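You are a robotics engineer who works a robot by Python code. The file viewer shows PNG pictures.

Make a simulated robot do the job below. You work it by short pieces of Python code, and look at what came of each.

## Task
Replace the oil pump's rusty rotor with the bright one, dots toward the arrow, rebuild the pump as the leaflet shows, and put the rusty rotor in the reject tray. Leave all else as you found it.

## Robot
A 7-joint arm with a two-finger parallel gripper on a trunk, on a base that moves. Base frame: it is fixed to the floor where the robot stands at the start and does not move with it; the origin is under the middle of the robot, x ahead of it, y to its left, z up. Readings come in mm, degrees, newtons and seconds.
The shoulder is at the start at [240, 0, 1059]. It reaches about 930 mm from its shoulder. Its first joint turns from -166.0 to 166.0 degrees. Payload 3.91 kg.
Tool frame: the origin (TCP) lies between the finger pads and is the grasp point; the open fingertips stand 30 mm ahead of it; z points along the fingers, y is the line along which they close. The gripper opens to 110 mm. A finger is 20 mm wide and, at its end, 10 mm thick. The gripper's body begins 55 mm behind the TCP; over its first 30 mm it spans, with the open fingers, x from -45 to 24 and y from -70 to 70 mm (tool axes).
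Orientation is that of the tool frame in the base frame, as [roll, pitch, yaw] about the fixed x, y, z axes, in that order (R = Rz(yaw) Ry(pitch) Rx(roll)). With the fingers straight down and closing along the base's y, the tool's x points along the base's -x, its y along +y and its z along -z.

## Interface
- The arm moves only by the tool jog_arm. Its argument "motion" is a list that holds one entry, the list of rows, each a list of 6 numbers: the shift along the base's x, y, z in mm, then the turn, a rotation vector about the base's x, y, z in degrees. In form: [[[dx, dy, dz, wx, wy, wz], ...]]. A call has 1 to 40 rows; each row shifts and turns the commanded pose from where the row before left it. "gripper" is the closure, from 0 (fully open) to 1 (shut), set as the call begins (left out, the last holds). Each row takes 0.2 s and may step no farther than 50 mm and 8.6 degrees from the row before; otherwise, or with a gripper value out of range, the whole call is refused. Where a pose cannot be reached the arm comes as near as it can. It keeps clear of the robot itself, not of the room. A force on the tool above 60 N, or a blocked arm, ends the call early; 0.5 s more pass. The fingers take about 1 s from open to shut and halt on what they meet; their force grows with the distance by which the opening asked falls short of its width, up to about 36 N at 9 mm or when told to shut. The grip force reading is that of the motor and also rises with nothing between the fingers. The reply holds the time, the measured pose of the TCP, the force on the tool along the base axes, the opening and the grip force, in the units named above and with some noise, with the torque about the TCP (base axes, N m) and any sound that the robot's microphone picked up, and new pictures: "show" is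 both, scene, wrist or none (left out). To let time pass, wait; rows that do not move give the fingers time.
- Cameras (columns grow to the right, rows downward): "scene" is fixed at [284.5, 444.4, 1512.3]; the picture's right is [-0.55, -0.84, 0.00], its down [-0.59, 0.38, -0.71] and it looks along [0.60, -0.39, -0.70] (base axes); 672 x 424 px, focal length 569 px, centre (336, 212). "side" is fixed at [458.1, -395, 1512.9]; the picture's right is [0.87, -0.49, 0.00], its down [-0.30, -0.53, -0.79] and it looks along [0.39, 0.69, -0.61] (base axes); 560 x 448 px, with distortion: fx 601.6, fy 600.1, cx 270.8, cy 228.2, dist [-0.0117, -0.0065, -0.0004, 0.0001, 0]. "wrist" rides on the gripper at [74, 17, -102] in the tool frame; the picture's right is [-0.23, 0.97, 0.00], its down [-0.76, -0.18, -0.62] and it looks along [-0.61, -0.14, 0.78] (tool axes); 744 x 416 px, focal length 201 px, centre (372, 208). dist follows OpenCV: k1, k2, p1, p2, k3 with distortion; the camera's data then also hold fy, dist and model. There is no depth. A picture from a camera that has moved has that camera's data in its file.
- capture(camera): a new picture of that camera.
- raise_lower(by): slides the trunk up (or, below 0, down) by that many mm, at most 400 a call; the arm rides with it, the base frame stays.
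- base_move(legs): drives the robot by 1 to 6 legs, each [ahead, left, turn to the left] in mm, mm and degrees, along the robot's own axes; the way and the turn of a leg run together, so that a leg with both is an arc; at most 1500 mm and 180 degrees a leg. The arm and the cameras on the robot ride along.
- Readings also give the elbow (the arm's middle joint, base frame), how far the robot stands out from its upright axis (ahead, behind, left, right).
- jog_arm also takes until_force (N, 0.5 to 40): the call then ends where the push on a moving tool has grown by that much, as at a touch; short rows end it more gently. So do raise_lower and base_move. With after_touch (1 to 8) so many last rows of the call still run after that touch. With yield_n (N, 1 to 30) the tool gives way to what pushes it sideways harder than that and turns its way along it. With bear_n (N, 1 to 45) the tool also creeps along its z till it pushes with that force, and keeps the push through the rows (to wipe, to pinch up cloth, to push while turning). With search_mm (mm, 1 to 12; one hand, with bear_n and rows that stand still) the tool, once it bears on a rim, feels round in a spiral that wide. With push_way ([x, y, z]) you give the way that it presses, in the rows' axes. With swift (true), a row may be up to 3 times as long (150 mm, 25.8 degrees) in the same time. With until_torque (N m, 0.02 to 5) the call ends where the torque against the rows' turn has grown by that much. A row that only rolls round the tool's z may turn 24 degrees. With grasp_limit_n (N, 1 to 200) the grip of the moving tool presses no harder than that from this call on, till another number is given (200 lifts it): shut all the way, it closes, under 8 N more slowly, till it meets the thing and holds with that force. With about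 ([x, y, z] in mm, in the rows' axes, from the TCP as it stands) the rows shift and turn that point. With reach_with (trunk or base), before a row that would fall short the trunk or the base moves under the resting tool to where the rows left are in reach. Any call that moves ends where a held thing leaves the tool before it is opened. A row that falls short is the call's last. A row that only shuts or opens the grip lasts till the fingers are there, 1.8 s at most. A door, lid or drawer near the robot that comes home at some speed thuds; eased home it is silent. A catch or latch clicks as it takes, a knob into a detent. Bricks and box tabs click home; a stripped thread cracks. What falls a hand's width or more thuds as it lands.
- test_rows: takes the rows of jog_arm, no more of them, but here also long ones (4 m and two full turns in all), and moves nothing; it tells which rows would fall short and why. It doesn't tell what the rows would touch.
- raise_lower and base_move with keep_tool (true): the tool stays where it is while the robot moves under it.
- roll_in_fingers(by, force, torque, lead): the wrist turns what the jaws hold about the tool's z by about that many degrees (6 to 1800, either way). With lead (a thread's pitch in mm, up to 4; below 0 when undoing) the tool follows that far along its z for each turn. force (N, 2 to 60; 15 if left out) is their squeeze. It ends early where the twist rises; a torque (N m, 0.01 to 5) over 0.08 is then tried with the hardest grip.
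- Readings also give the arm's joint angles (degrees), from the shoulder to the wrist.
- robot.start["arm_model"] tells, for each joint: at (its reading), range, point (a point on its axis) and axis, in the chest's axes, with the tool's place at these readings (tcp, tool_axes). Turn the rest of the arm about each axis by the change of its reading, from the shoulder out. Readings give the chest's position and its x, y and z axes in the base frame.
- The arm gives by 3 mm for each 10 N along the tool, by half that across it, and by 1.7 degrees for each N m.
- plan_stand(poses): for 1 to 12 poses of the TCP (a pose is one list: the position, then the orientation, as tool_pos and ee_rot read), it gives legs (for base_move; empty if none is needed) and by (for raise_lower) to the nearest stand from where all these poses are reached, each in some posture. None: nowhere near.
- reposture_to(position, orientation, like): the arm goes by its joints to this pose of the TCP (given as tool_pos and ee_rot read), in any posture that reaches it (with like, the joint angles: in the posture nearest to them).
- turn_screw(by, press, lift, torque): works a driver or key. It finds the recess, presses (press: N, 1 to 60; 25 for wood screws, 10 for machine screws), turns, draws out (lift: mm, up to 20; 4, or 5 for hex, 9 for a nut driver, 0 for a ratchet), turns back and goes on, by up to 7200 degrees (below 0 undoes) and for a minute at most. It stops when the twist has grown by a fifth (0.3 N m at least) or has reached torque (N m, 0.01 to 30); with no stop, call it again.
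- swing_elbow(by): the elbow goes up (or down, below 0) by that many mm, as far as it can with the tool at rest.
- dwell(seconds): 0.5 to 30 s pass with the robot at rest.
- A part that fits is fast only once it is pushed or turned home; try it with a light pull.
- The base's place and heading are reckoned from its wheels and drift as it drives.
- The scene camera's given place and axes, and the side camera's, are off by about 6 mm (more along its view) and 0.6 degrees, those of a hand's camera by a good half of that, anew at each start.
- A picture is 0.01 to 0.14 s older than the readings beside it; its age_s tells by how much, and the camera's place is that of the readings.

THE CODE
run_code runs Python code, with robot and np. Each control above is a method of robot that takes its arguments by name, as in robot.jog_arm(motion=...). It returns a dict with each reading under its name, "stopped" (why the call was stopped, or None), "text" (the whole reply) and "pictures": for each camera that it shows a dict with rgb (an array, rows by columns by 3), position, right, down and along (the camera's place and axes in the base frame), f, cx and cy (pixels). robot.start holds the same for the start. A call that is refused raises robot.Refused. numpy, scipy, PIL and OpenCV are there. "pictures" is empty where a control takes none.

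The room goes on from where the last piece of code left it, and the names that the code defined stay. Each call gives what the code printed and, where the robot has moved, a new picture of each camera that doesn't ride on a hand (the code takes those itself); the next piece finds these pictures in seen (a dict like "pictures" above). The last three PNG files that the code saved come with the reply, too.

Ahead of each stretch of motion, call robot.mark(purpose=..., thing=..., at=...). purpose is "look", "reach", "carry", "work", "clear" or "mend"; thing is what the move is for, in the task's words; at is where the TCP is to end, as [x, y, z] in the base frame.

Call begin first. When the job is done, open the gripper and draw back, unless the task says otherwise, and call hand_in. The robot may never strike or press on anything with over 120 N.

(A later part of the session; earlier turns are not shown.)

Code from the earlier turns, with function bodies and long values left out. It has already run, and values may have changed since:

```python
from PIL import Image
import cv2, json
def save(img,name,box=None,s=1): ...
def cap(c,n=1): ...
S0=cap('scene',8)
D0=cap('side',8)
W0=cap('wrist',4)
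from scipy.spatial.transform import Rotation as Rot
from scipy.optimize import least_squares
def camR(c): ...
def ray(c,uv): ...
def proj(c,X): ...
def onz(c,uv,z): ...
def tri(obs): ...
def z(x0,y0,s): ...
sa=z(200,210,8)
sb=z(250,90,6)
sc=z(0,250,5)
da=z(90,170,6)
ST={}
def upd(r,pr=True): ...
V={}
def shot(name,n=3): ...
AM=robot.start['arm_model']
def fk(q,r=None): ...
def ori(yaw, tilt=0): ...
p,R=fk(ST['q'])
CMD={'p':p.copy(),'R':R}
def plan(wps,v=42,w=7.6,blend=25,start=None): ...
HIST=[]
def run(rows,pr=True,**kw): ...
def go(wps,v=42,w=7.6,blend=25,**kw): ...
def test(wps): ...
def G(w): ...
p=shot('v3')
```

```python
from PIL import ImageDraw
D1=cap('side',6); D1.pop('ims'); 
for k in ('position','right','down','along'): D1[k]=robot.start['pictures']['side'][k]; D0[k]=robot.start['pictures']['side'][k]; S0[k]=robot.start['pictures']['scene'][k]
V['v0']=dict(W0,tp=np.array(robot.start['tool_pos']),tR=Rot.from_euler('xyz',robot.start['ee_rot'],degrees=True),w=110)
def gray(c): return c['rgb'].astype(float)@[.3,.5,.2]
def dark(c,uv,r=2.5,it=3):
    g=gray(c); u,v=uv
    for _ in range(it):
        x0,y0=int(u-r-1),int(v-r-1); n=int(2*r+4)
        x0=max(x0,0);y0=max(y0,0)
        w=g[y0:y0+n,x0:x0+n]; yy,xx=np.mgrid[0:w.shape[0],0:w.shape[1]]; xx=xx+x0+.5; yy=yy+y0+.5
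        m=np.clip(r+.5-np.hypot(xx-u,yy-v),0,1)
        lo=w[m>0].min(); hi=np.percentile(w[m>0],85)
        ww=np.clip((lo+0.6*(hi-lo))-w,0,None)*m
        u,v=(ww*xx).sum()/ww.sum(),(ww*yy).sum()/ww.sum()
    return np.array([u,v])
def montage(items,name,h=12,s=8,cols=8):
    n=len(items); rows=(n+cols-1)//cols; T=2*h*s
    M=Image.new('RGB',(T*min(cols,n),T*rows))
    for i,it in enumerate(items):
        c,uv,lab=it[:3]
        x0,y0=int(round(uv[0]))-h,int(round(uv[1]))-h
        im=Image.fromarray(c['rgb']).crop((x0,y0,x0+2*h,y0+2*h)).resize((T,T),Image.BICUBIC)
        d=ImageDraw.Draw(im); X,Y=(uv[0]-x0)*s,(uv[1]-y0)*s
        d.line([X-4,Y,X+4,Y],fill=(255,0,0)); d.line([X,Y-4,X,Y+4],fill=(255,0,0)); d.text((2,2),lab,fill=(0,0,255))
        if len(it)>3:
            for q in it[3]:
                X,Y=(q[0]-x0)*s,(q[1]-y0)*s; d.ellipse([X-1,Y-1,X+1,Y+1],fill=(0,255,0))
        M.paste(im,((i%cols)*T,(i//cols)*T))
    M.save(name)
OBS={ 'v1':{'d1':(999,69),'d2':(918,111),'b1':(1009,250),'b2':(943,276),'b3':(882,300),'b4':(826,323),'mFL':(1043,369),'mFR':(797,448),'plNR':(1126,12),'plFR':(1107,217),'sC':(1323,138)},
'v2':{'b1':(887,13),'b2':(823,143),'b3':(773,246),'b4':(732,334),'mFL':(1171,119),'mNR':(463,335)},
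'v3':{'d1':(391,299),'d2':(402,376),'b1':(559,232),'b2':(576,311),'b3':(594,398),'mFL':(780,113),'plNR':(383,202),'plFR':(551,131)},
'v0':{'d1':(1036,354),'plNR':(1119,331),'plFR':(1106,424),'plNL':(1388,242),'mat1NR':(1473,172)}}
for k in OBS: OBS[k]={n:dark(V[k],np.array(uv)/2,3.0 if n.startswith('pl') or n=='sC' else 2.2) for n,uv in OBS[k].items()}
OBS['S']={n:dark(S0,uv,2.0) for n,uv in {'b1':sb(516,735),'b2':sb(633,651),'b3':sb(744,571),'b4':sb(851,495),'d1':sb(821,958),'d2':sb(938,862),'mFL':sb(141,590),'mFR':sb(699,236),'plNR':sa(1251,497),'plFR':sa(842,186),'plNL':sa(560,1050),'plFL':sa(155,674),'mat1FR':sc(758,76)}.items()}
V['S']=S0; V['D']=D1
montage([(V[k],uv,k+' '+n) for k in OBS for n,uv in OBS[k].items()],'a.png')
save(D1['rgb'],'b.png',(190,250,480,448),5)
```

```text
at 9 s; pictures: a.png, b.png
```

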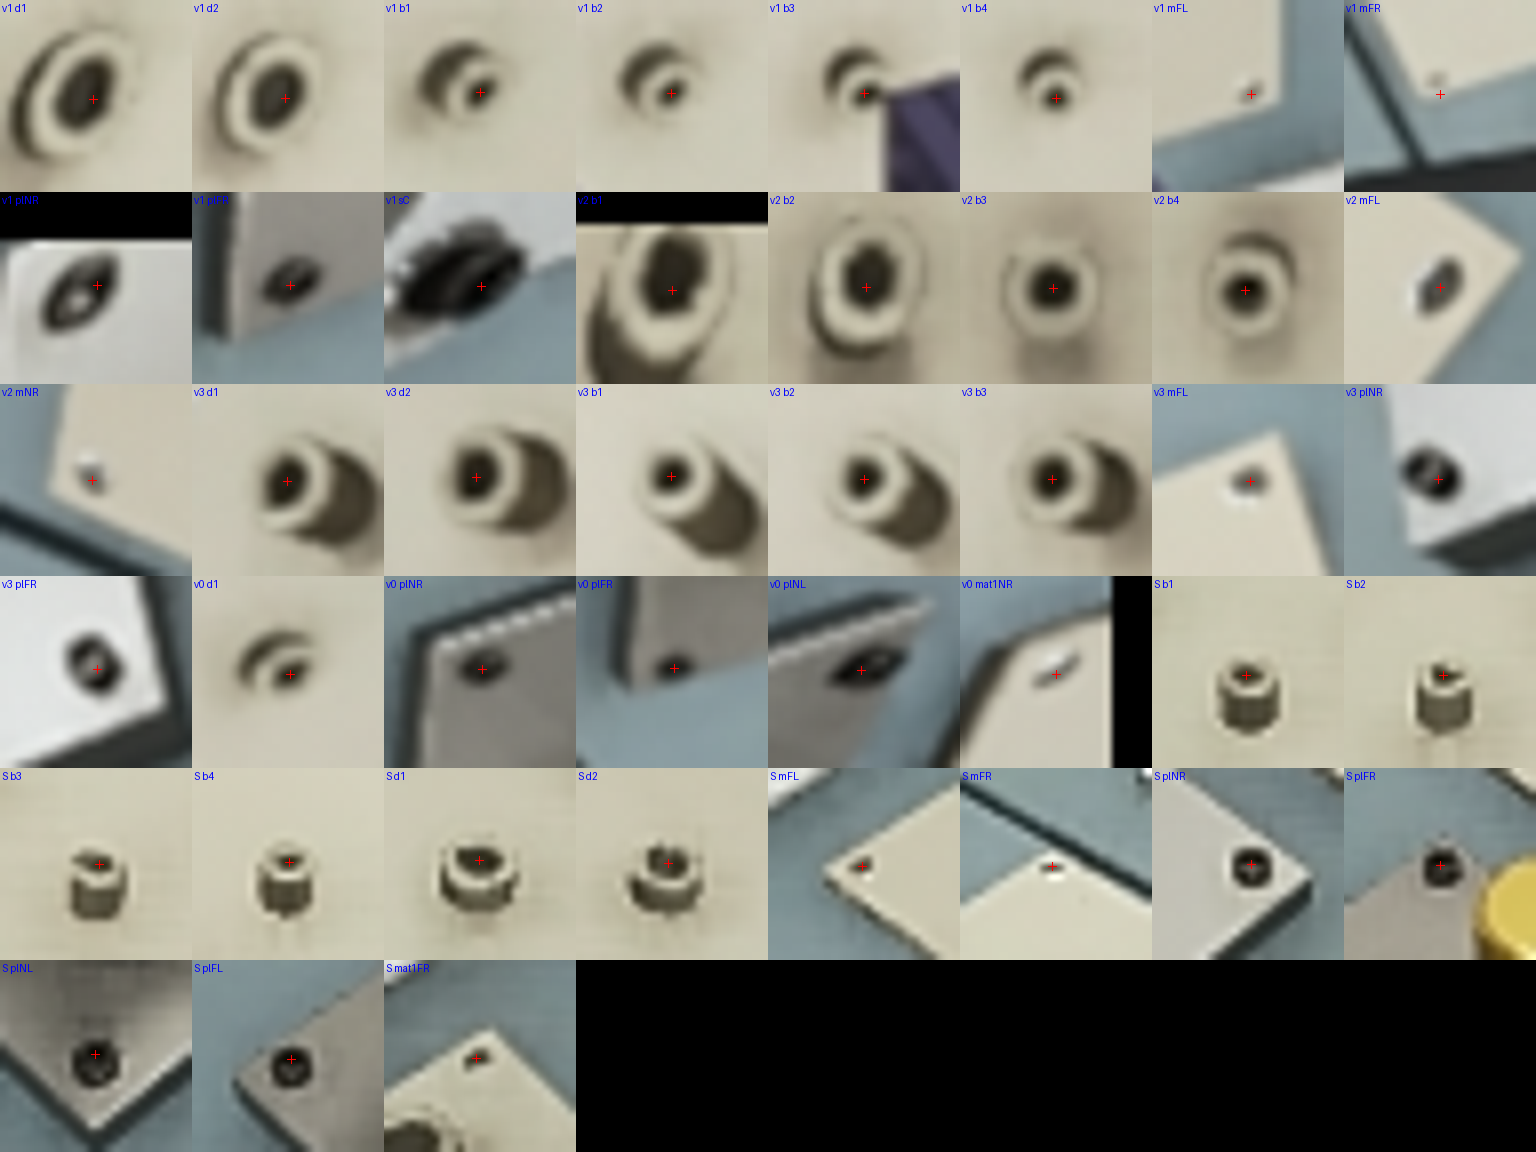

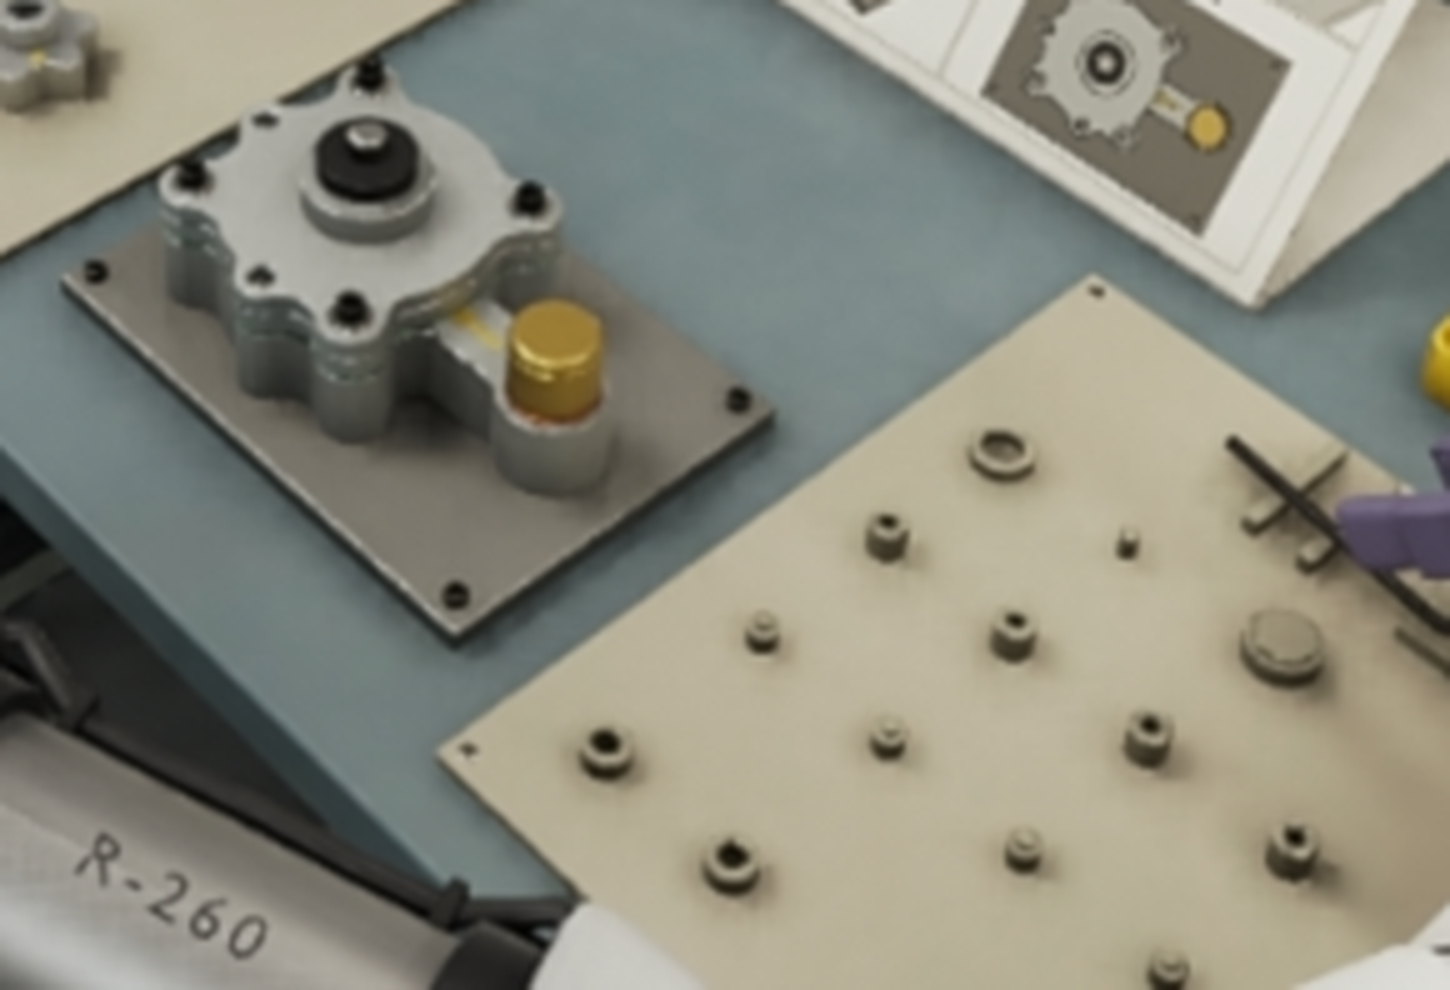

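```python
from scipy import ndimage as ndi
def blob(c,uv,h=9,fr=0.5,s=6):
    g=gray(c); x0,y0=int(round(uv[0]))-h,int(round(uv[1]))-h
    gp=np.pad(g,h+2,mode='edge'); w=gp[y0+h+2:y0+3*h+2,x0+h+2:x0+3*h+2]
    W=cv2.resize(w,None,fx=s,fy=s,interpolation=cv2.INTER_CUBIC)
    yy,xx=np.mgrid[0:W.shape[0],0:W.shape[1]]; xx=(xx+.5)/s+x0; yy=(yy+.5)/s+y0
    d=np.hypot(xx-uv[0],yy-uv[1]); near=d<1.3
    i=np.argmin(np.where(near,W,1e9)); lo=W.flat[i]; hi=np.percentile(W[d<h*0.8],75)
    for f in np.arange(fr,0.1,-0.05):
        lab,n=ndi.label(W<lo+f*(hi-lo)); m=lab==lab.flat[i]
        m=ndi.binary_fill_holes(m)
        if d[m].max()<h*0.85 and m.sum()>0.8*cv2.contourArea(cv2.convexHull(np.argwhere(m).astype(np.int32))): break
    return np.array([xx[m].mean(),yy[m].mean()])
de=z(190,250,5)
OBS['D']={n:np.array(uv) for n,uv in {'b1':de(888,522),'b2':de(1015,620),'b3':de(1150,725),'b4':de(1295,835),'d1':de(605,741),'d2':de(731,852),'mFL':de(1097,291),'mNL':de(468,749),'plNR':de(456,596),'plFR':de(738,400),'plNL':de(95,270),'mat1FR':da(1272,392),'mat1NR':da(541,795),'hole1':de(265,119),'hole2':de(260,275),'sh':da(1151,333)}.items()}
OBS['S'].update({'hole1':np.array(sa(393,661)),'hole2':np.array(sa(800,630)),'sh':np.array(sc(714,131))})
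for k,n in [('v1','mFR'),('v1','sC'),('v1','b3'),('v2','b1'),('v0','mat1NR')]: OBS[k].pop(n,None)
for k in OBS:
    for n in OBS[k]: OBS[k][n]=blob(V[k],OBS[k][n],h=9 if k[0]=='v' else 6)
montage([(V[k],uv,k+' '+n) for k in OBS for n,uv in OBS[k].items()],'a.png',h=10,s=7,cols=11)
ims=[]
for k,(l,rr) in {'v1':((298,192),(452,158)),'v2':((326,185),(418,165)),'v3':((343,181),(397,168))}.items():
    ims+= [(V[k],l,k+str(l)),(V[k],rr,k+str(rr))]
montage(ims,'b.png',h=18,s=12,cols=3)
```

```text
at 9 s; pictures: a.png, b.png
```

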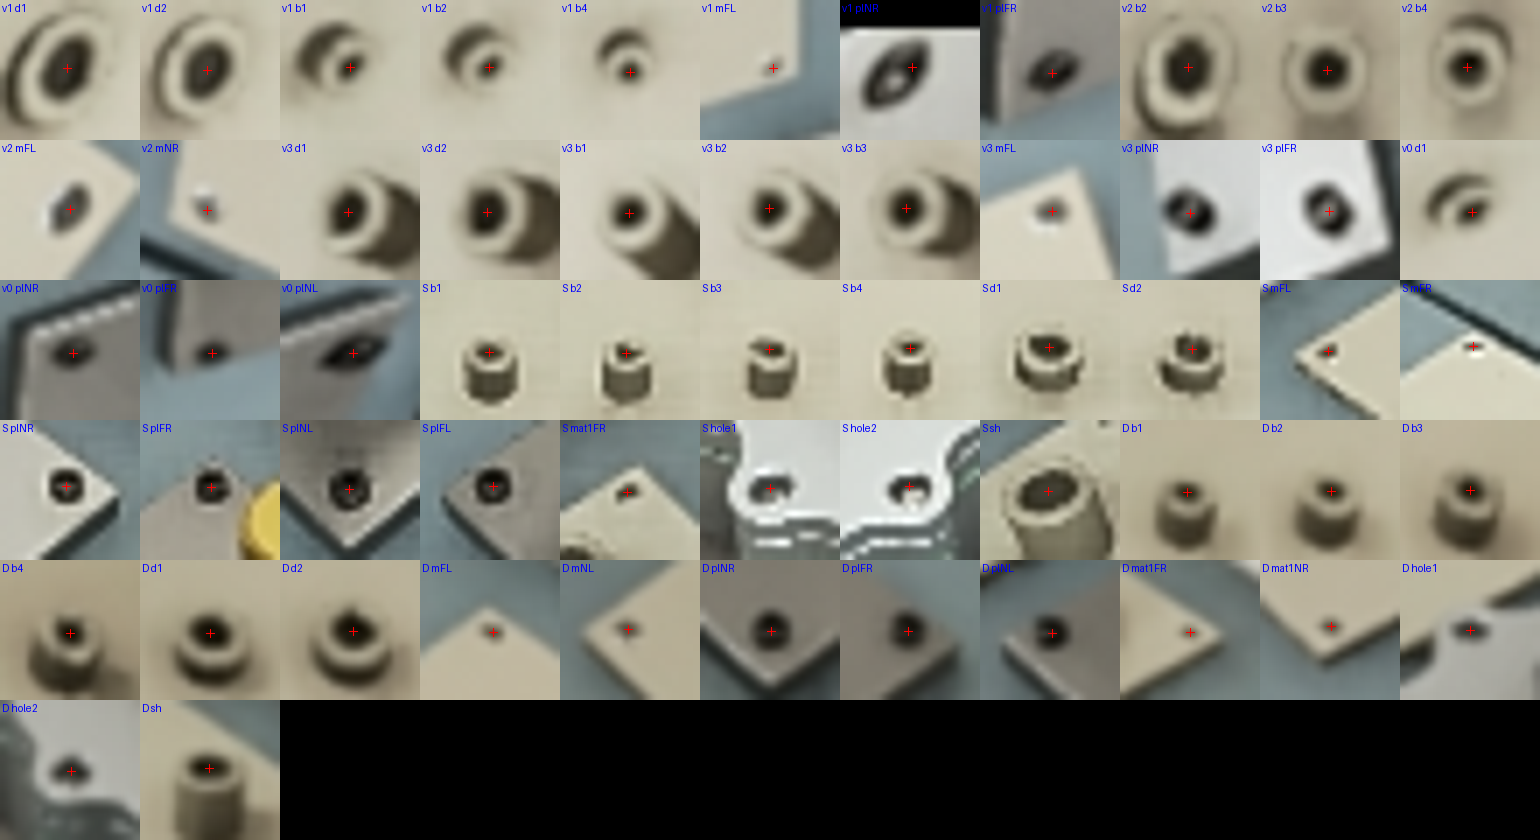

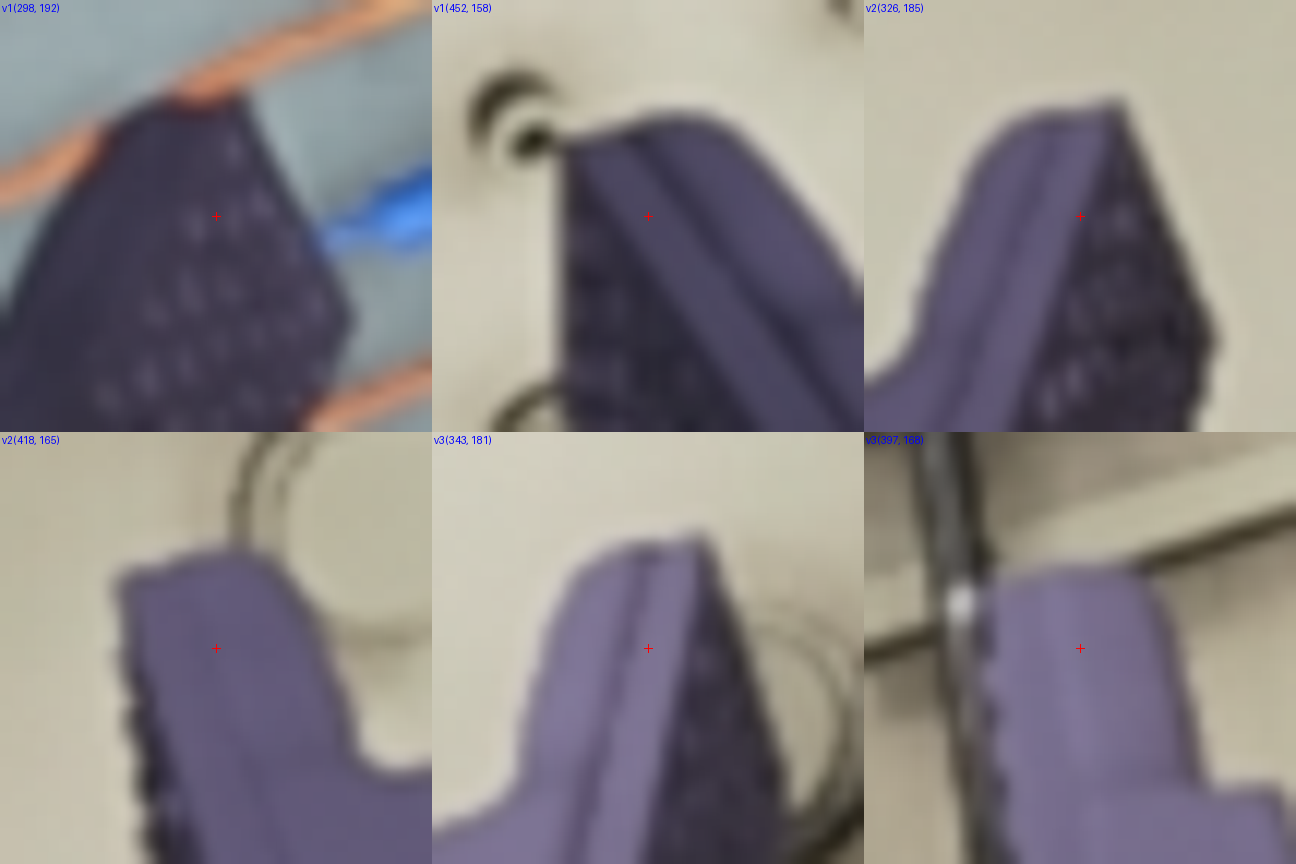

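```python
OBS['v1']['plNR']=OBS['v1']['plNR']+np.array([-16/7,7/7])
for k,n in [('S','hole1'),('S','hole2'),('D','hole1'),('D','hole2'),('S','b3')]: OBS[k].pop(n,None)
FING=[((10,-55,30),(300.25,181.3)),((-10,-55,30),(309.8,200.7)),((10,55,30),(444.4,151.5)),((10,-30.05,30),(329.6,175.0)),((-10,-30.05,30),(337.7,195.6)),((10,30.05,30),(409.4,158.9)),((10,-15,30),(347.8,171.2))]
HE0R=Rot.concatenate([V[k]['tR'].inv()*Rot.from_matrix(camR(V[k]).T) for k in ('v0','v1','v2','v3')]).mean(); HE0p=np.array([74,17,-102.])
print(HE0R.as_matrix().T)
CAL={'p':HE0p,'R':HE0R,'f':201.}
def mkcam(base,p,R,**kw):
    M=R.as_matrix(); c=dict(base); c.update(position=p,right=M[:,0],down=M[:,1],along=M[:,2],**kw); return c
def wcam(v,tp=None,tR=None,cal=None):
    cal=cal or CAL; tp=v['tp'] if tp is None else tp; tR=v['tR'] if tR is None else tR
    return mkcam(v,tp+tR.apply(cal['p']),tR*cal['R'],f=cal['f'])
def toolcam(v,cal=None): return wcam(v,np.zeros(3),Rot.identity(),cal)
PT={}; CC={}; EXTRA=[]
def BA(sp=0.5,sr=0.12,pr=True,fw=0.5):
    ks=list(OBS); cnt={}
    for k in ks:
        for n in OBS[k]: cnt[n]=cnt.get(n,0)+1
    ns=[n for n in cnt if cnt[n]>1]
    for n in ns:
        if n not in PT: PT[n]=tri([(wcam(V[k]) if k[0]=='v' else V[k],OBS[k][n]) for k in ks if n in OBS[k]])[0]
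    def unpack(x):
        cal={'p':HE0p+x[:3],'R':HE0R*Rot.from_rotvec(x[3:6],degrees=True),'f':201+x[6]}; cs={}
        for i,k in enumerate(ks):
            d=x[9+6*i:15+6*i]; v=V[k]; dR=Rot.from_rotvec(d[3:],degrees=True)
            if k[0]=='v':
                cs[k]=wcam(v,v['tp']+d[:3],dR*v['tR'],cal); cs[k]['tp2']=v['tp']+d[:3]; cs[k]['tR2']=dR*v['tR']
            else: cs[k]=mkcam(v,v['position']+d[:3],dR*Rot.from_matrix(camR(v).T))
        P=x[9+6*len(ks):].reshape(-1,3); return cal,cs,dict(zip(ns,P))
    def res(x,det=False):
        cal,cs,P=unpack(x); r=[x[:3]/3.5,x[3:6]/.35,[x[6]/.7],x[7:9]/0.5]; D={}
        for i,k in enumerate(ks):
            d=x[9+6*i:15+6*i]; a,b=(3,.3) if k=='v0' else ((sp,sr) if k[0]=='v' else (8,.7))
            r+=[d[:3]/a,d[3:]/b]
            nn=[n for n in OBS[k] if n in P]
            if nn:
                e=proj(cs[k],[P[n] for n in nn])-np.array([OBS[k][n] for n in nn]); D[k]=dict(zip(nn,e))
                sg=np.array([.5 if n[:2] in('pl','mF','mN','ma') or k=='S' else .22 for n in nn])
                r.append((e/sg[:,None]).ravel())
        e=proj(toolcam(V['v1'],cal),[np.array(a)+[np.sign(a[0])*x[7],np.sign(a[1])*x[8],0] for a,b in FING])-np.array([b for a,b in FING]); D['f']=e; r.append(e.ravel()/fw)
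        for f in EXTRA: r.append(np.ravel(f(P)))
        return D if det else np.concatenate(r)
    x0=np.r_[np.zeros(9+6*len(ks)),np.concatenate([PT[n] for n in ns])]
    s=least_squares(res,x0,loss='soft_l1',f_scale=2,x_scale='jac')
    cal,cs,P=unpack(s.x); CAL.update(cal); CC.update(cs); PT.update(P)
    if pr:
        sd=np.sqrt(np.diag(np.linalg.inv(s.jac.T@s.jac)))
        print('HE',s.x[:9],'sd',sd[:9],'cost',s.cost)
        D=res(s.x,True)
        for i,k in enumerate(ks): print(k,s.x[9+6*i:15+6*i],{n:e.round(1).tolist() for n,e in D.get(k,{}).items() if np.abs(e).max()>.5})
        print('fing',D['f'].round(1).tolist())
        for i,n in enumerate(ns): print(n,P[n],sd[9+6*len(ks)+3*i:][:3])
BA()
```

```text
[[-0.23  0.97  0.  ]
 [-0.76 -0.18 -0.62]
 [-0.61 -0.14  0.78]]
HE [ 3.48  2.02 -5.02 -0.13 -0.03 -0.29 -0.4  -0.19  0.74] sd [0.86 0.5  1.03 0.2  0.15 0.16 0.64 0.2  0.3 ] cost 10.249790593317803
v1 [-0.15  0.01  0.27  0.05  0.01  0.04] {}
v2 [ 0.25  0.36 -0.37 -0.02  0.   -0.03] {}
v3 [-0.17 -0.3   0.12 -0.01  0.    0.03] {}
v0 [ 1.99 -1.05 -0.2  -0.13 -0.07 -0.17] {}
S [ 6.08 -1.09 -5.36  0.42 -0.2  -0.24] {}
D [ 0.42 -7.48 -2.93 -0.02 -0.38  0.05] {}
fing [[-0.5, 0.0], [0.2, 0.0], [-0.1, -0.1], [-0.0, 0.2], [0.1, -0.2], [-0.2, -0.2], [0.4, 0.1]]
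d1 [773.64  31.65 793.85] [0.75 0.92 1.29]
d2 [783.88 -17.27 794.04] [0.69 0.78 1.27]
b1 [890.86  55.72 797.98] [0.61 0.83 1.17]
b2 [900.94   6.83 798.  ] [0.52 0.65 1.15]
b4 [920.92 -90.98 798.86] [0.52 0.5  1.23]
mFL [1020.91  111.38  785.7 ] [0.85 1.3  1.46]
plNR [763.68  99.99 791.03] [0.91 1.2  1.39]
plFR [883.15 124.63 790.93] [0.81 1.19 1.34]
b3 [911.   -41.97 798.11] [0.47 0.52 1.16]
plNL [727.26 278.76 790.32] [1.49 1.95 1.99]
mat1FR [967.83 370.4  784.36] [2.05 2.32 2.52]
sh [934.52 392.22 805.6 ] [1.82 2.39 2.33]
at 9 s; pictures: none, as the robot has not moved
```

```python
def zoom(c,box,s,name=None,pts=(),lines=(),grid=10,gain=None):
    x0,y0,x1,y1=box; a=c['rgb']
    if gain: a=np.clip(255*(a/255.)**gain,0,255).astype(np.uint8)
    im=Image.fromarray(a).crop(box).resize(((x1-x0)*s,(y1-y0)*s),Image.BICUBIC); d=ImageDraw.Draw(im)
    if grid:
        for x in range((x0//grid+1)*grid,x1,grid): d.line([(x-x0)*s,0,(x-x0)*s,8],fill=(255,0,0)); d.text(((x-x0)*s+2,8),str(x),fill=(255,0,0))
        for y in range((y0//grid+1)*grid,y1,grid): d.line([0,(y-y0)*s,8,(y-y0)*s],fill=(255,0,0)); d.text((10,(y-y0)*s-5),str(y),fill=(255,0,0))
    for q in pts:
        X,Y=(q[0]-x0)*s,(q[1]-y0)*s; d.ellipse([X-1.5,Y-1.5,X+1.5,Y+1.5],fill=(0,255,0))
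    for L in lines:
        d.line([((q[0]-x0)*s,(q[1]-y0)*s) for q in L],fill=(255,0,255))
    if name: im.save(name)
    return im
def side_by(ims,name):
    M=Image.new('RGB',(sum(i.width for i in ims),max(i.height for i in ims))); x=0
    for i in ims: M.paste(i,(x,0)); x+=i.width
    M.save(name)
side_by([zoom(V['v2'],(435,115,520,220),9,gain=.7),zoom(V['v3'],(362,112,447,217),9,gain=.7)],'a.png')
side_by([zoom(S0,(305,135,365,185),13,gain=.7),zoom(D0,(428,330,508,392),10,gain=.7)],'b.png')
```

```text
at 9 s; pictures: a.png, b.png
```

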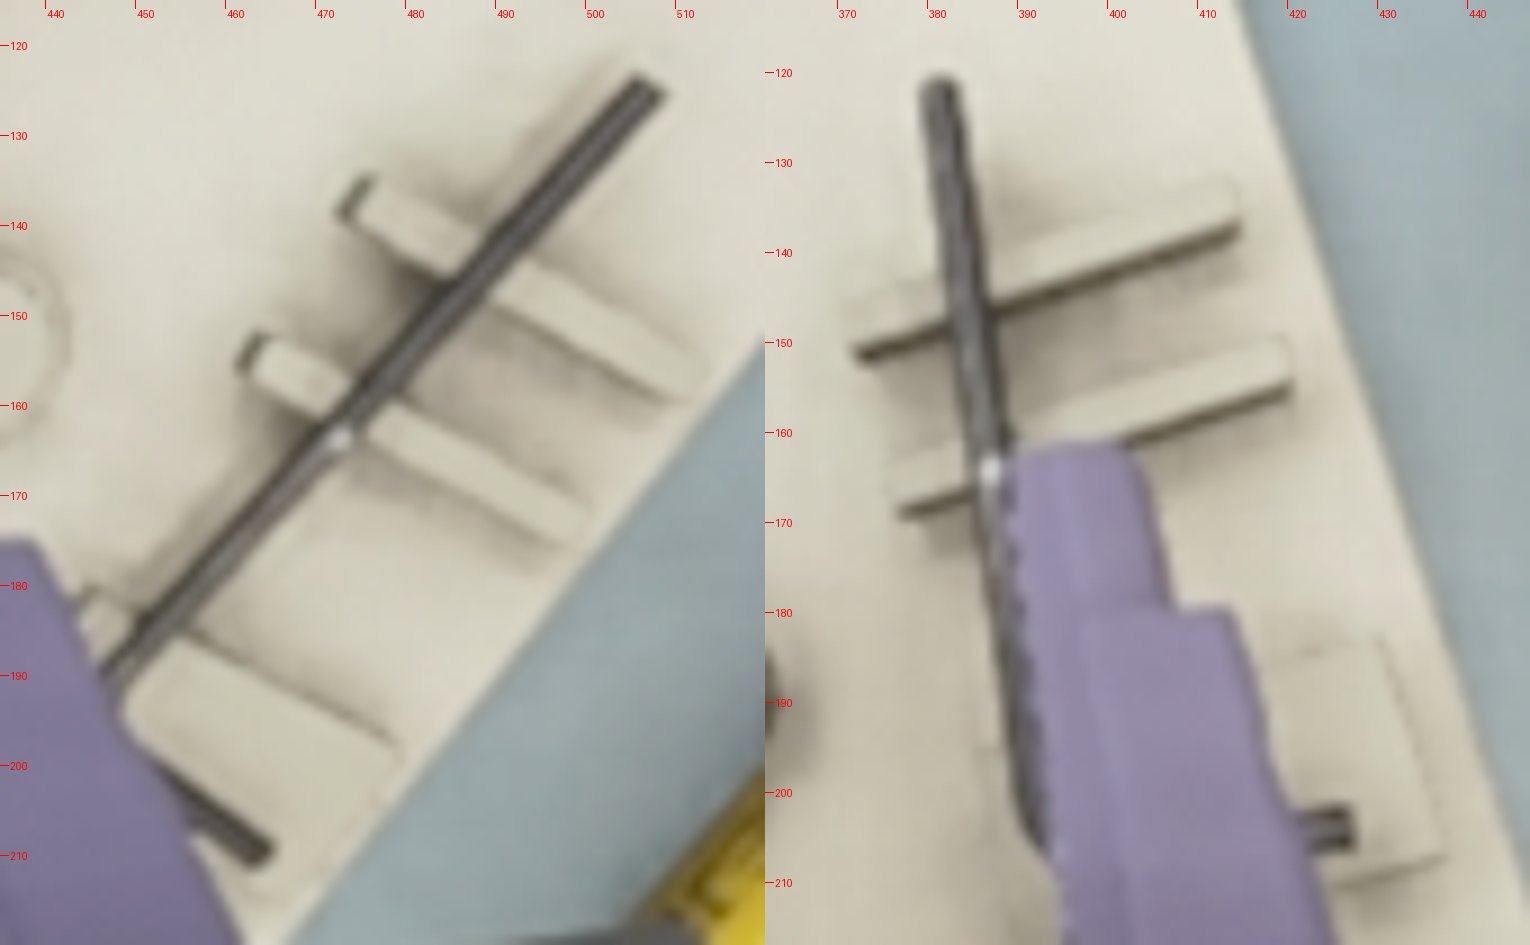

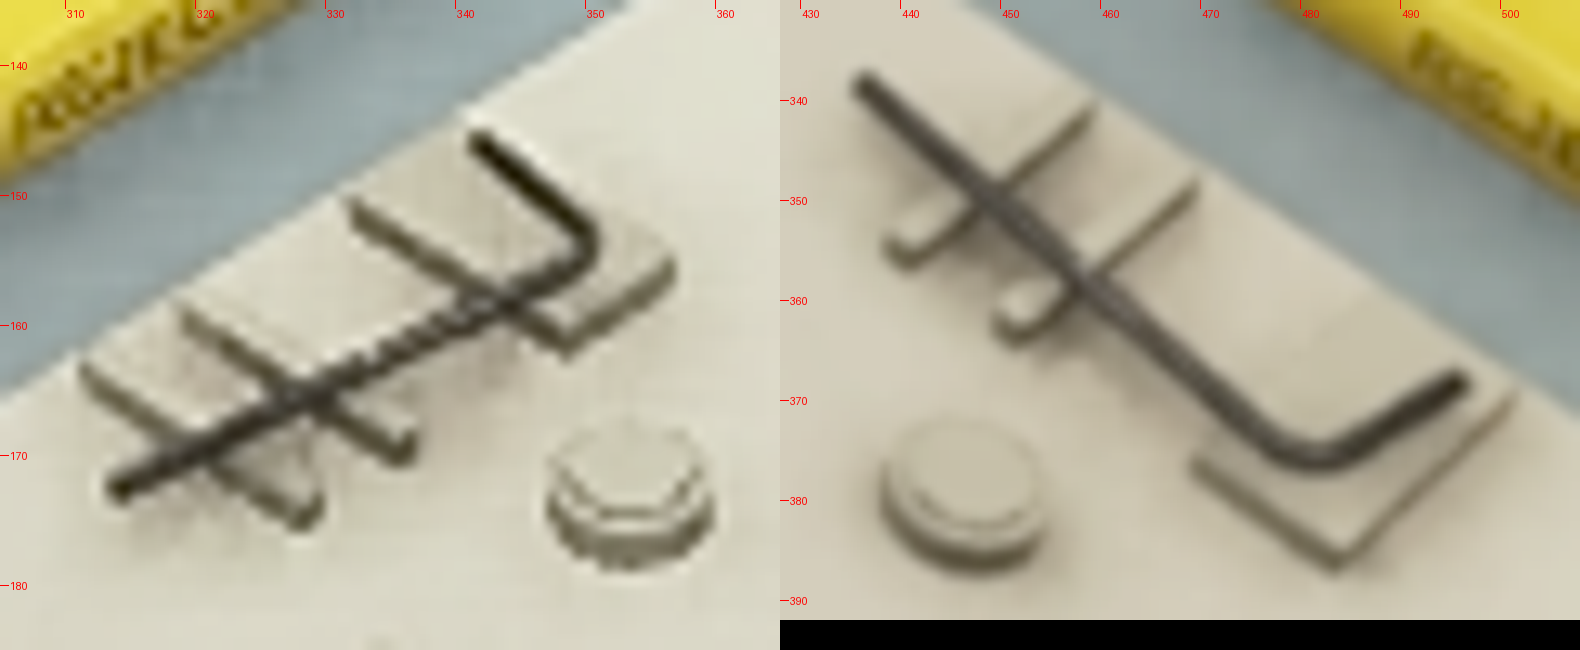

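```python
C=CC
ktip,e=tri([(C['v2'],(507.3,124.3)),(C['v3'],(381.3,120.8)),(C['S'],(313.6,172.7)),(C['D'],(436.0,338.2))]);print('tip',ktip,e)
ksh,e=tri([(C['v2'],(464.5,210.3)),(C['v3'],(427.3,203.8)),(C['S'],(341.6,145.8)),(C['D'],(496.3,367.8))]);print('short',ksh,e)
zk=(ktip[2]+ksh[2])/2
for c,uv in [('v2',(450,187)),('v2',(472.8,163.5)),('v3',(391,198)),('v3',(384.5,147)),('D',(474,371.8)),('S',(344,158.2))]: print(c,onz(C[c],uv,zk))
print('rib1 corner top',tri([(C['v2'],(474.3,139.2)),(C['v3'],(371.8,150.3)),(C['D'],(440.8,355.2))]))
print('rib2 corner top',tri([(C['v2'],(463.3,156.8)),(C['v3'],(376.8,168.2)),(C['D'],(451.6,363.3))]))
print('pad corner top',tri([(C['v2'],(479.3,197.7)),(C['v3'],(430.3,183)),(C['S'],(332,150.3))]))
print('pad corner2 top',tri([(C['v2'],(445,180.3)),(C['D'],(469.2,375.7)),(C['S'],(348.6,161.2))]))
print('mat corner',tri([(C['v2'],(1193/2,111/2)),(C['v3'],(788/2,102/2))]))
print('width',np.linalg.norm(onz(C['v2'],(505.3,123.0),zk)-onz(C['v2'],(509.2,125.7),zk)),np.linalg.norm(onz(C['v3'],(382.3,147),zk)-onz(C['v3'],(386.9,146.3),zk)))
```

```text
tip [1006.22   31.46  796.26] [0.2, 0.4, 0.1, 0.3]
short [1044.7   -58.68  796.78] [0.2, 0.4, 0.3, 0.3]
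v2 [1010.38  -49.18  796.52]
v2 [1009.69  -15.53  796.52]
v3 [1010.09  -49.89  796.52]
v3 [1007.46    3.22  796.52]
D [1010.28  -47.89  796.52]
S [1009.84  -40.71  796.52]
rib1 corner top (array([993.34,   3.57, 791.06]), [0.6, 0.1, 0.5])
rib2 corner top (array([997.61, -16.18, 790.72]), [1.1, 0.3, 0.8])
pad corner top (array([1049.32,  -37.7 ,  791.32]), [0.4, 0.4, 0.4])
pad corner2 top (array([1002.84,  -47.12,  790.87]), [0.3, 0.2, 0.2])
mat corner (array([1025.52,  119.  ,  784.76]), [0.3, 0.3])
width 5.059852326056202 4.742292708691713
at 9 s; pictures: none, as the robot has not moved
```

```python
CMD['p']=CMD['p']+np.array([0.7,1.1,-1.6]); CMD['R']=Rot.from_rotvec([0.03,0.15,0.15],degrees=True)*CMD['R']
KG=(np.array([1010.0,-44.1,816.3]),ori(92.85,45))
robot.mark(purpose='reach',thing='hex key',at=KG[0].tolist())
go([(KG[0]+[0,-2,16],KG[1]),(KG[0],KG[1])],v=12,blend=8,gripper=G(20),until_force=5)
p=shot('v4'); zoom(p,(290,60,470,240),7,'a.png',gain=.8)
# hole sizes
def blobdia(c,uv,X,h=9):
    g=gray(c); x0,y0=int(round(uv[0]))-h,int(round(uv[1]))-h
    W=cv2.resize(g[y0:y0+2*h,x0:x0+2*h],None,fx=8,fy=8,interpolation=cv2.INTER_CUBIC); lo=W[h*8-6:h*8+6,h*8-6:h*8+6].min(); hi=np.percentile(W,70)
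    lab,n=ndi.label(W<(lo+hi)/2); m=lab==lab[h*8,h*8]
    cs=cv2.findContours(m.astype(np.uint8),cv2.RETR_EXTERNAL,cv2.CHAIN_APPROX_NONE)[0][0][:,0]
    P=np.array([onz(c,((a+.5)/8+x0,(b+.5)/8+y0),X[2])[:2] for a,b in cs]); return 2*np.linalg.norm(P-P.mean(0),axis=1).mean()
for k,n in [('v2','b2'),('v2','b3'),('v2','b4'),('v1','d1'),('v1','d2'),('v3','d1'),('v3','b2')]: print(k,n,blobdia(CC[k],OBS[k][n],PT[n]))
```

```text
time_s: 11.1 | tool_pos: [1009.9, -44.8, 815.1] | ee_rot: [179.6, -44.9, 92.9] | contact_force: [-0.3, 1.4, 0.4] | torque: [-0.02, 0.01, 0.02] | gripper_width: 20.0 | grip_force: 0.0 | joint angles: [63.0, 79.6, -91.9, 75.4, -54.7, 79.6, -86.2] | joints allow a turn about the tool's z of: [290.0, -90.0]
   cmd [1010.   -44.1  816.3] read-cmd [-0.1 -0.7 -1.2] fk-cmd [-0.36 -0.19 -0.61] rot [-0.09 -0.29 -0.23] [-0.09 -0.29 -0.08] STOP None
v2 b2 6.050975771028416
v2 b3 5.593709637101584
v2 b4 5.374938431007112
v1 d1 8.268081163562194
v1 d2 8.425825461876078
v3 d1 7.883175268827459
v3 b2 5.315096270819709
at 11 s; pictures: scene, side, a.png
```

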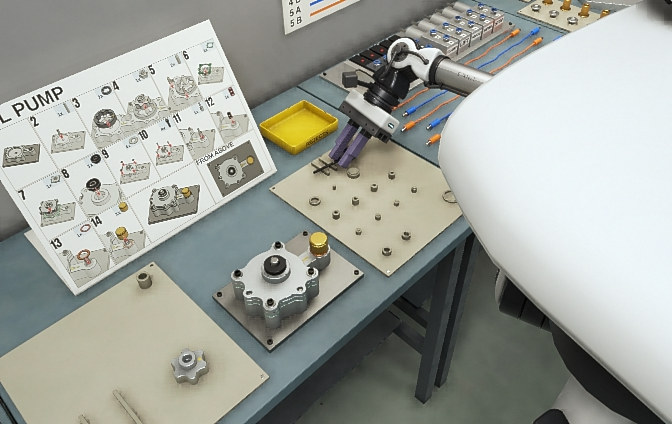

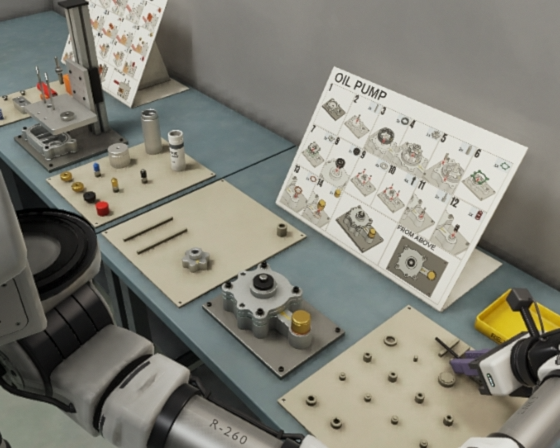

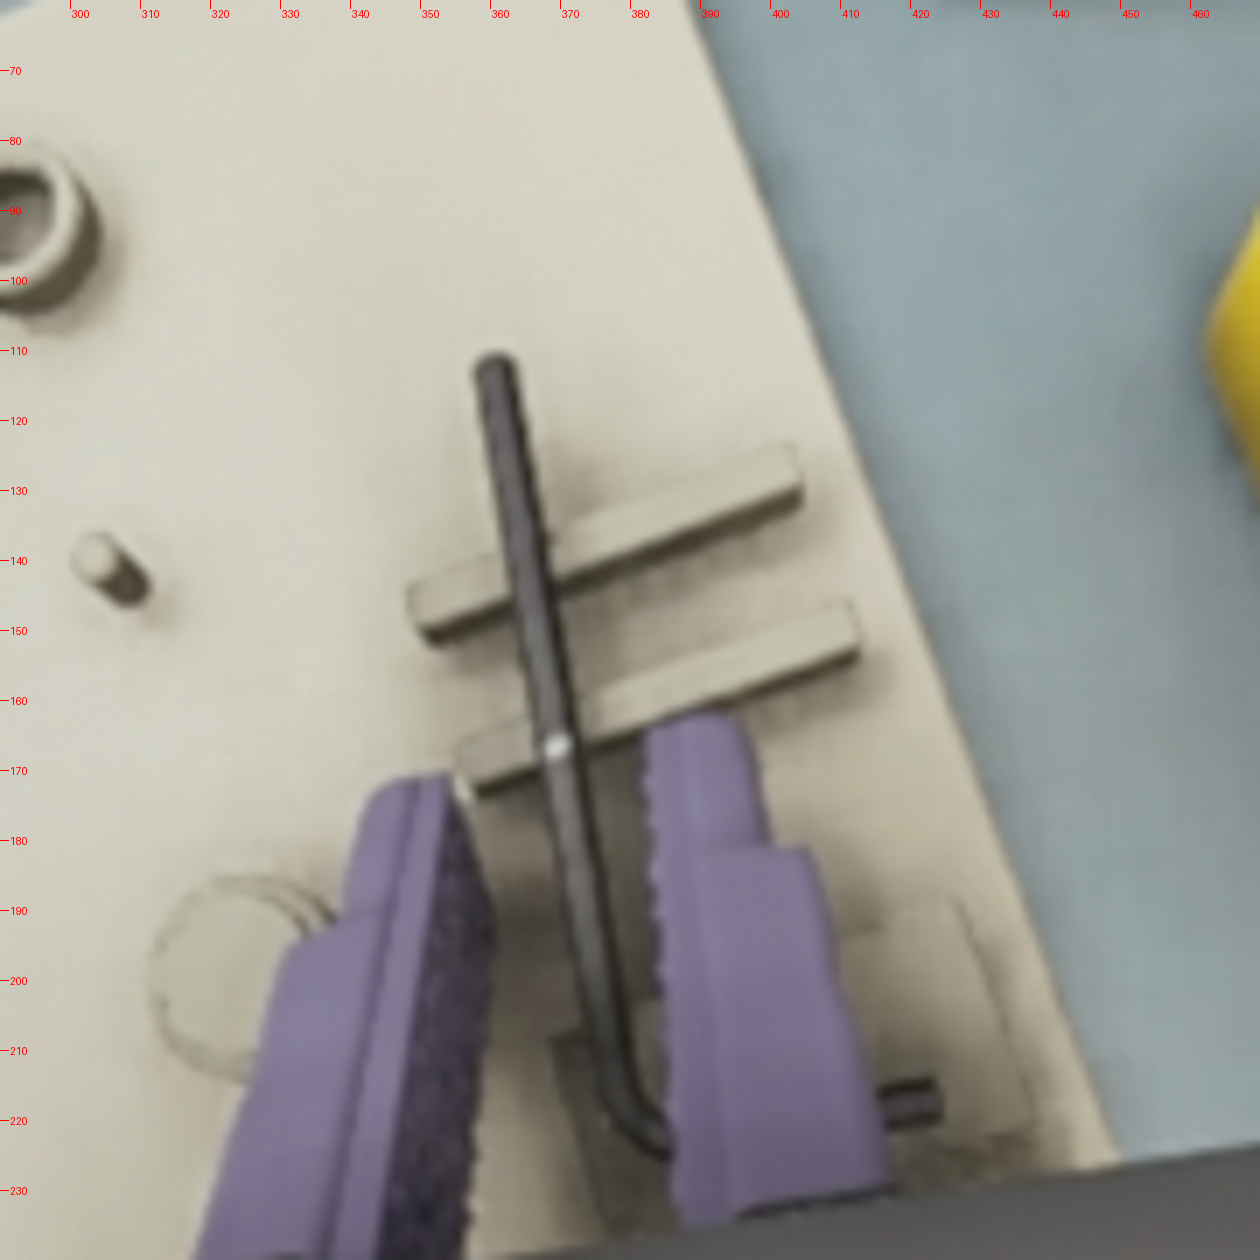

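```python
def auto(k,names=None,name='m.png',tol=4,skip=()):
    c=wcam(V[k]); o={}; it=[]
    for n in (names or PT):
        if n in skip: continue
        q=(PT[n]-c['position'])@camR(c).T
        uv=proj(c,PT[n])[0]
        if q[2]>30 and 8<uv[0]<736 and 8<uv[1]<408 and uv[1]<265-(uv[0]-230)*0.15+ (100 if (uv[0]<180 or uv[0]>560) else 0):
            h=int(np.clip(201/q[2]*7+3,8,16))
            try: b=blob(V[k],uv,h=h)
            except Exception as e: continue
            if np.linalg.norm(b-uv)<tol: o[n]=b; it.append((V[k],b,n,[uv]))
    OBS[k]=o
    if it and name: montage(it,name,h=12,s=7,cols=8)
    return o
print(auto('v4').keys())
c=toolcam(V['v4'])
w4=wcam(V['v4'])
for uv in [(360.6,110.5),(366,144),(377,209)]:
    X=onz(w4,uv,796.3); print(X, ST['R'].inv().apply(X-ST['p']))
```

```text
dict_keys(['d1', 'd2', 'b1', 'b2', 'mFL', 'plNR', 'plFR', 'b3'])
[1007.05   32.15  796.3 ] [41.27  0.57 67.67]
[1008.36    3.61  796.3 ] [21.03  0.58 47.51]
[1011.14  -48.45  796.3 ] [-15.9    0.97  10.71]
at 11 s; pictures: m.png
```

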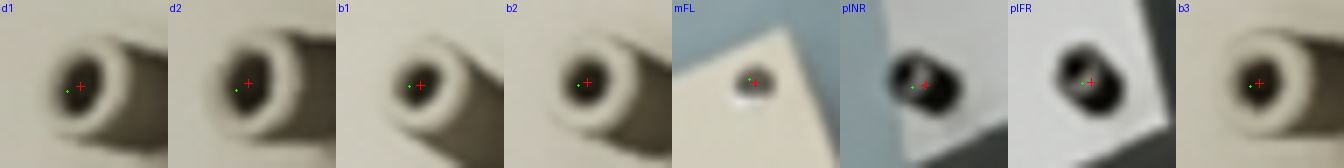

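```python
for n in ('plNR','plFR'): OBS['v4'].pop(n)
run([[0,0,0,0,0,0]],gripper=1.0)
p=shot('v5'); a=zoom(p,(320,90,440,240),6,gain=.8)
robot.mark(purpose='carry',thing='hex key',at=[912,-78,880])
go([(CMD['p']+[0,0,35],None)],v=25)
p=shot('v6'); side_by([a,zoom(p,(320,90,440,240),6,gain=.8)],'a.png')
```

```text
time_s: 11.8 | tool_pos: [1009.9, -44.7, 815.1] | ee_rot: [179.6, -44.9, 92.9] | contact_force: [0.4, 0.3, -0.6] | mean force: [0.22, -0.06, 0.22] | torque: [-0.02, -0.01, 0.04] | gripper_width: 4.8 | grip_force: 36.1 | joint angles: [63.0, 79.6, -91.9, 75.4, -54.7, 79.6, -86.2] | joints allow a turn about the tool's z of: [290.0, -90.0]
   cmd [1010.   -44.1  816.3] read-cmd [-0.1 -0.6 -1.2] fk-cmd [-0.36 -0.19 -0.61] rot [-0.09 -0.29 -0.23] [-0.09 -0.29 -0.08] STOP None
time_s: 12.8 | tool_pos: [1009.0, -46.0, 851.7] | ee_rot: [179.6, -44.9, 93.0] | contact_force: [-0.1, -0.4, -0.6] | torque: [0.0, 0.01, 0.04] | gripper_width: 4.8 | grip_force: 35.8 | joint angles: [63.6, 82.1, -89.9, 77.0, -53.2, 81.2, -83.7] | joints allow a turn about the tool's z of: [290.0, -90.0]
   cmd [1010.   -44.1  851.3] read-cmd [-1.  -1.9  0.4] fk-cmd [-1.67 -1.06 -0.61] rot [-0.09 -0.29 -0.13] [-0.12 -0.17 -0.15] STOP None
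at 13 s; pictures: scene, side, a.png
```

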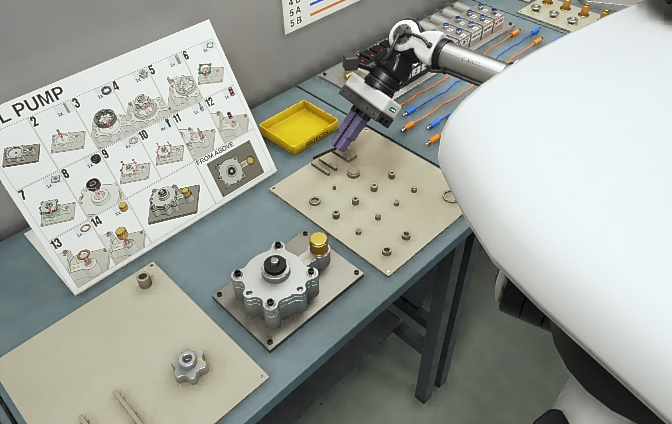

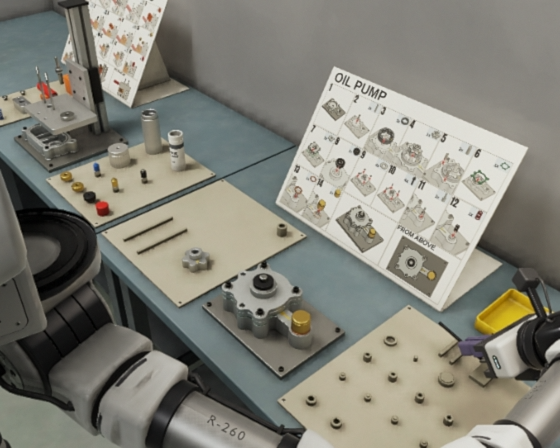

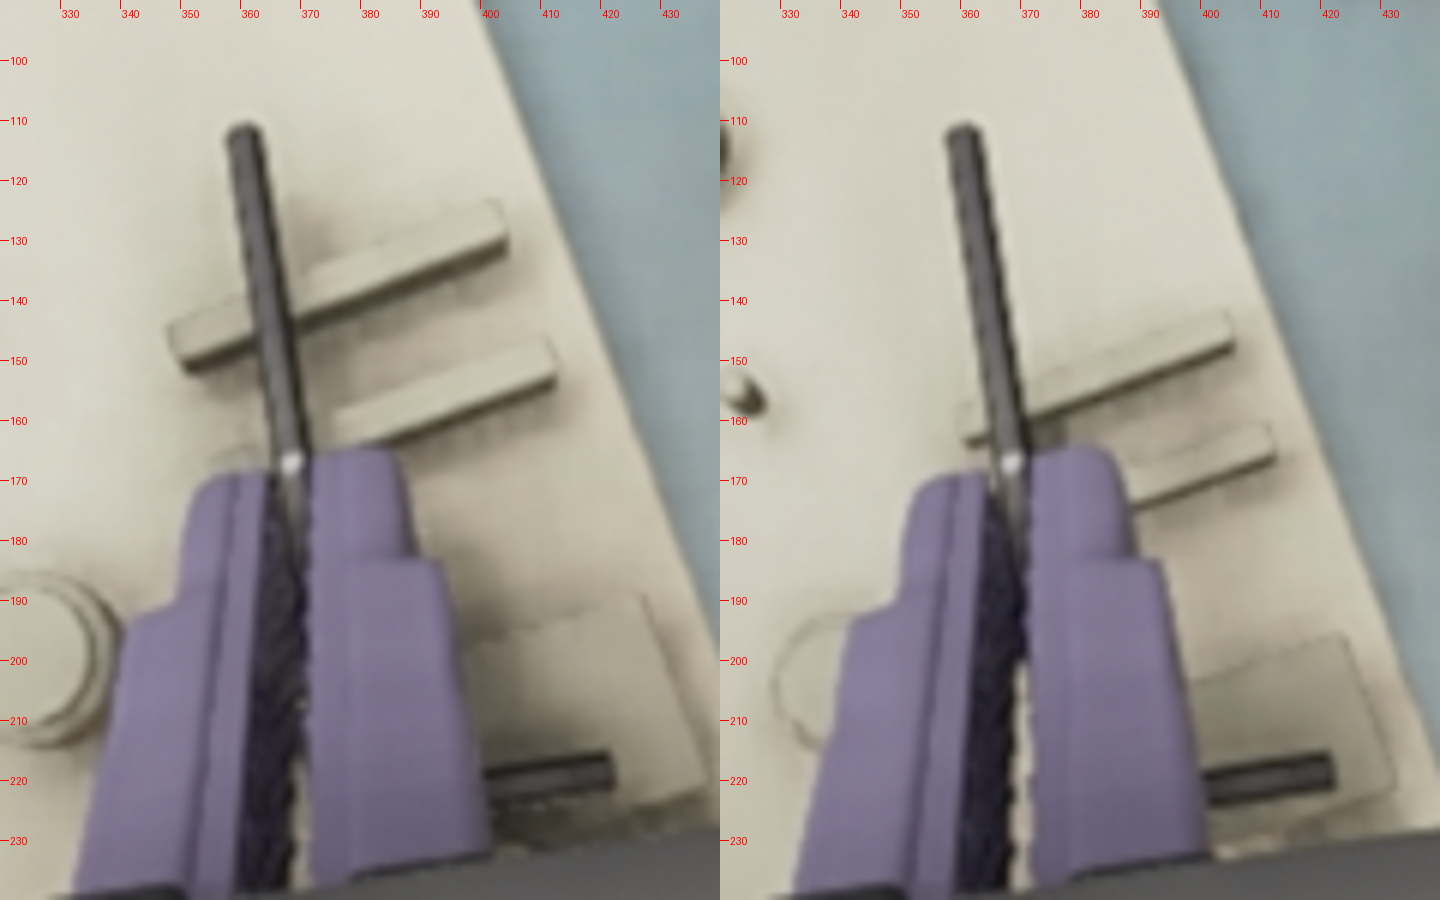

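```python
KT=np.array([41.0,0,67.6])
Rb=ori(120,-45); pb=PT['b4']+[0,0,10]-Rb.apply(KT); print(pb)
wps=[([975,-58,897],ori(104,5)),(pb+[8,3,10],ori(118,-36)),(pb,Rb)]
r=test(wps)
if 'every row' in r['text']:
    robot.mark(purpose='carry',thing='hex key',at=(pb-[0,0,21]).tolist())
    go(wps)
    p=shot('v7'); save(p['rgb'],'a.png',None,2); zoom(p,(320,70,420,170),10,'b.png',gain=.8); print(auto('v7').keys())
```

```text
[911.51 -74.69 885.65]
every row is in reach
time_s: 16.0 | tool_pos: [910.8, -75.8, 886.0] | ee_rot: [-179.9, 45.0, 120.5] | contact_force: [-0.5, -0.3, -0.6] | torque: [-0.02, -0.01, 0.01] | gripper_width: 4.8 | grip_force: 36.0 | joint angles: [63.1, 110.6, -105.3, 129.3, -119.8, 92.4, -51.1] | joints allow a turn about the tool's z of: [240.0, -120.0]
   cmd [911.51 -74.69 885.65] read-cmd [-0.71 -1.11  0.35] fk-cmd [0.64 0.83 1.33] rot [-0.04  0.06  0.43] [0.04 0.06 0.3 ] STOP None
dict_keys(['b4', 'b3'])
at 16 s; pictures: scene, side, a.png, b.png, m.png
```

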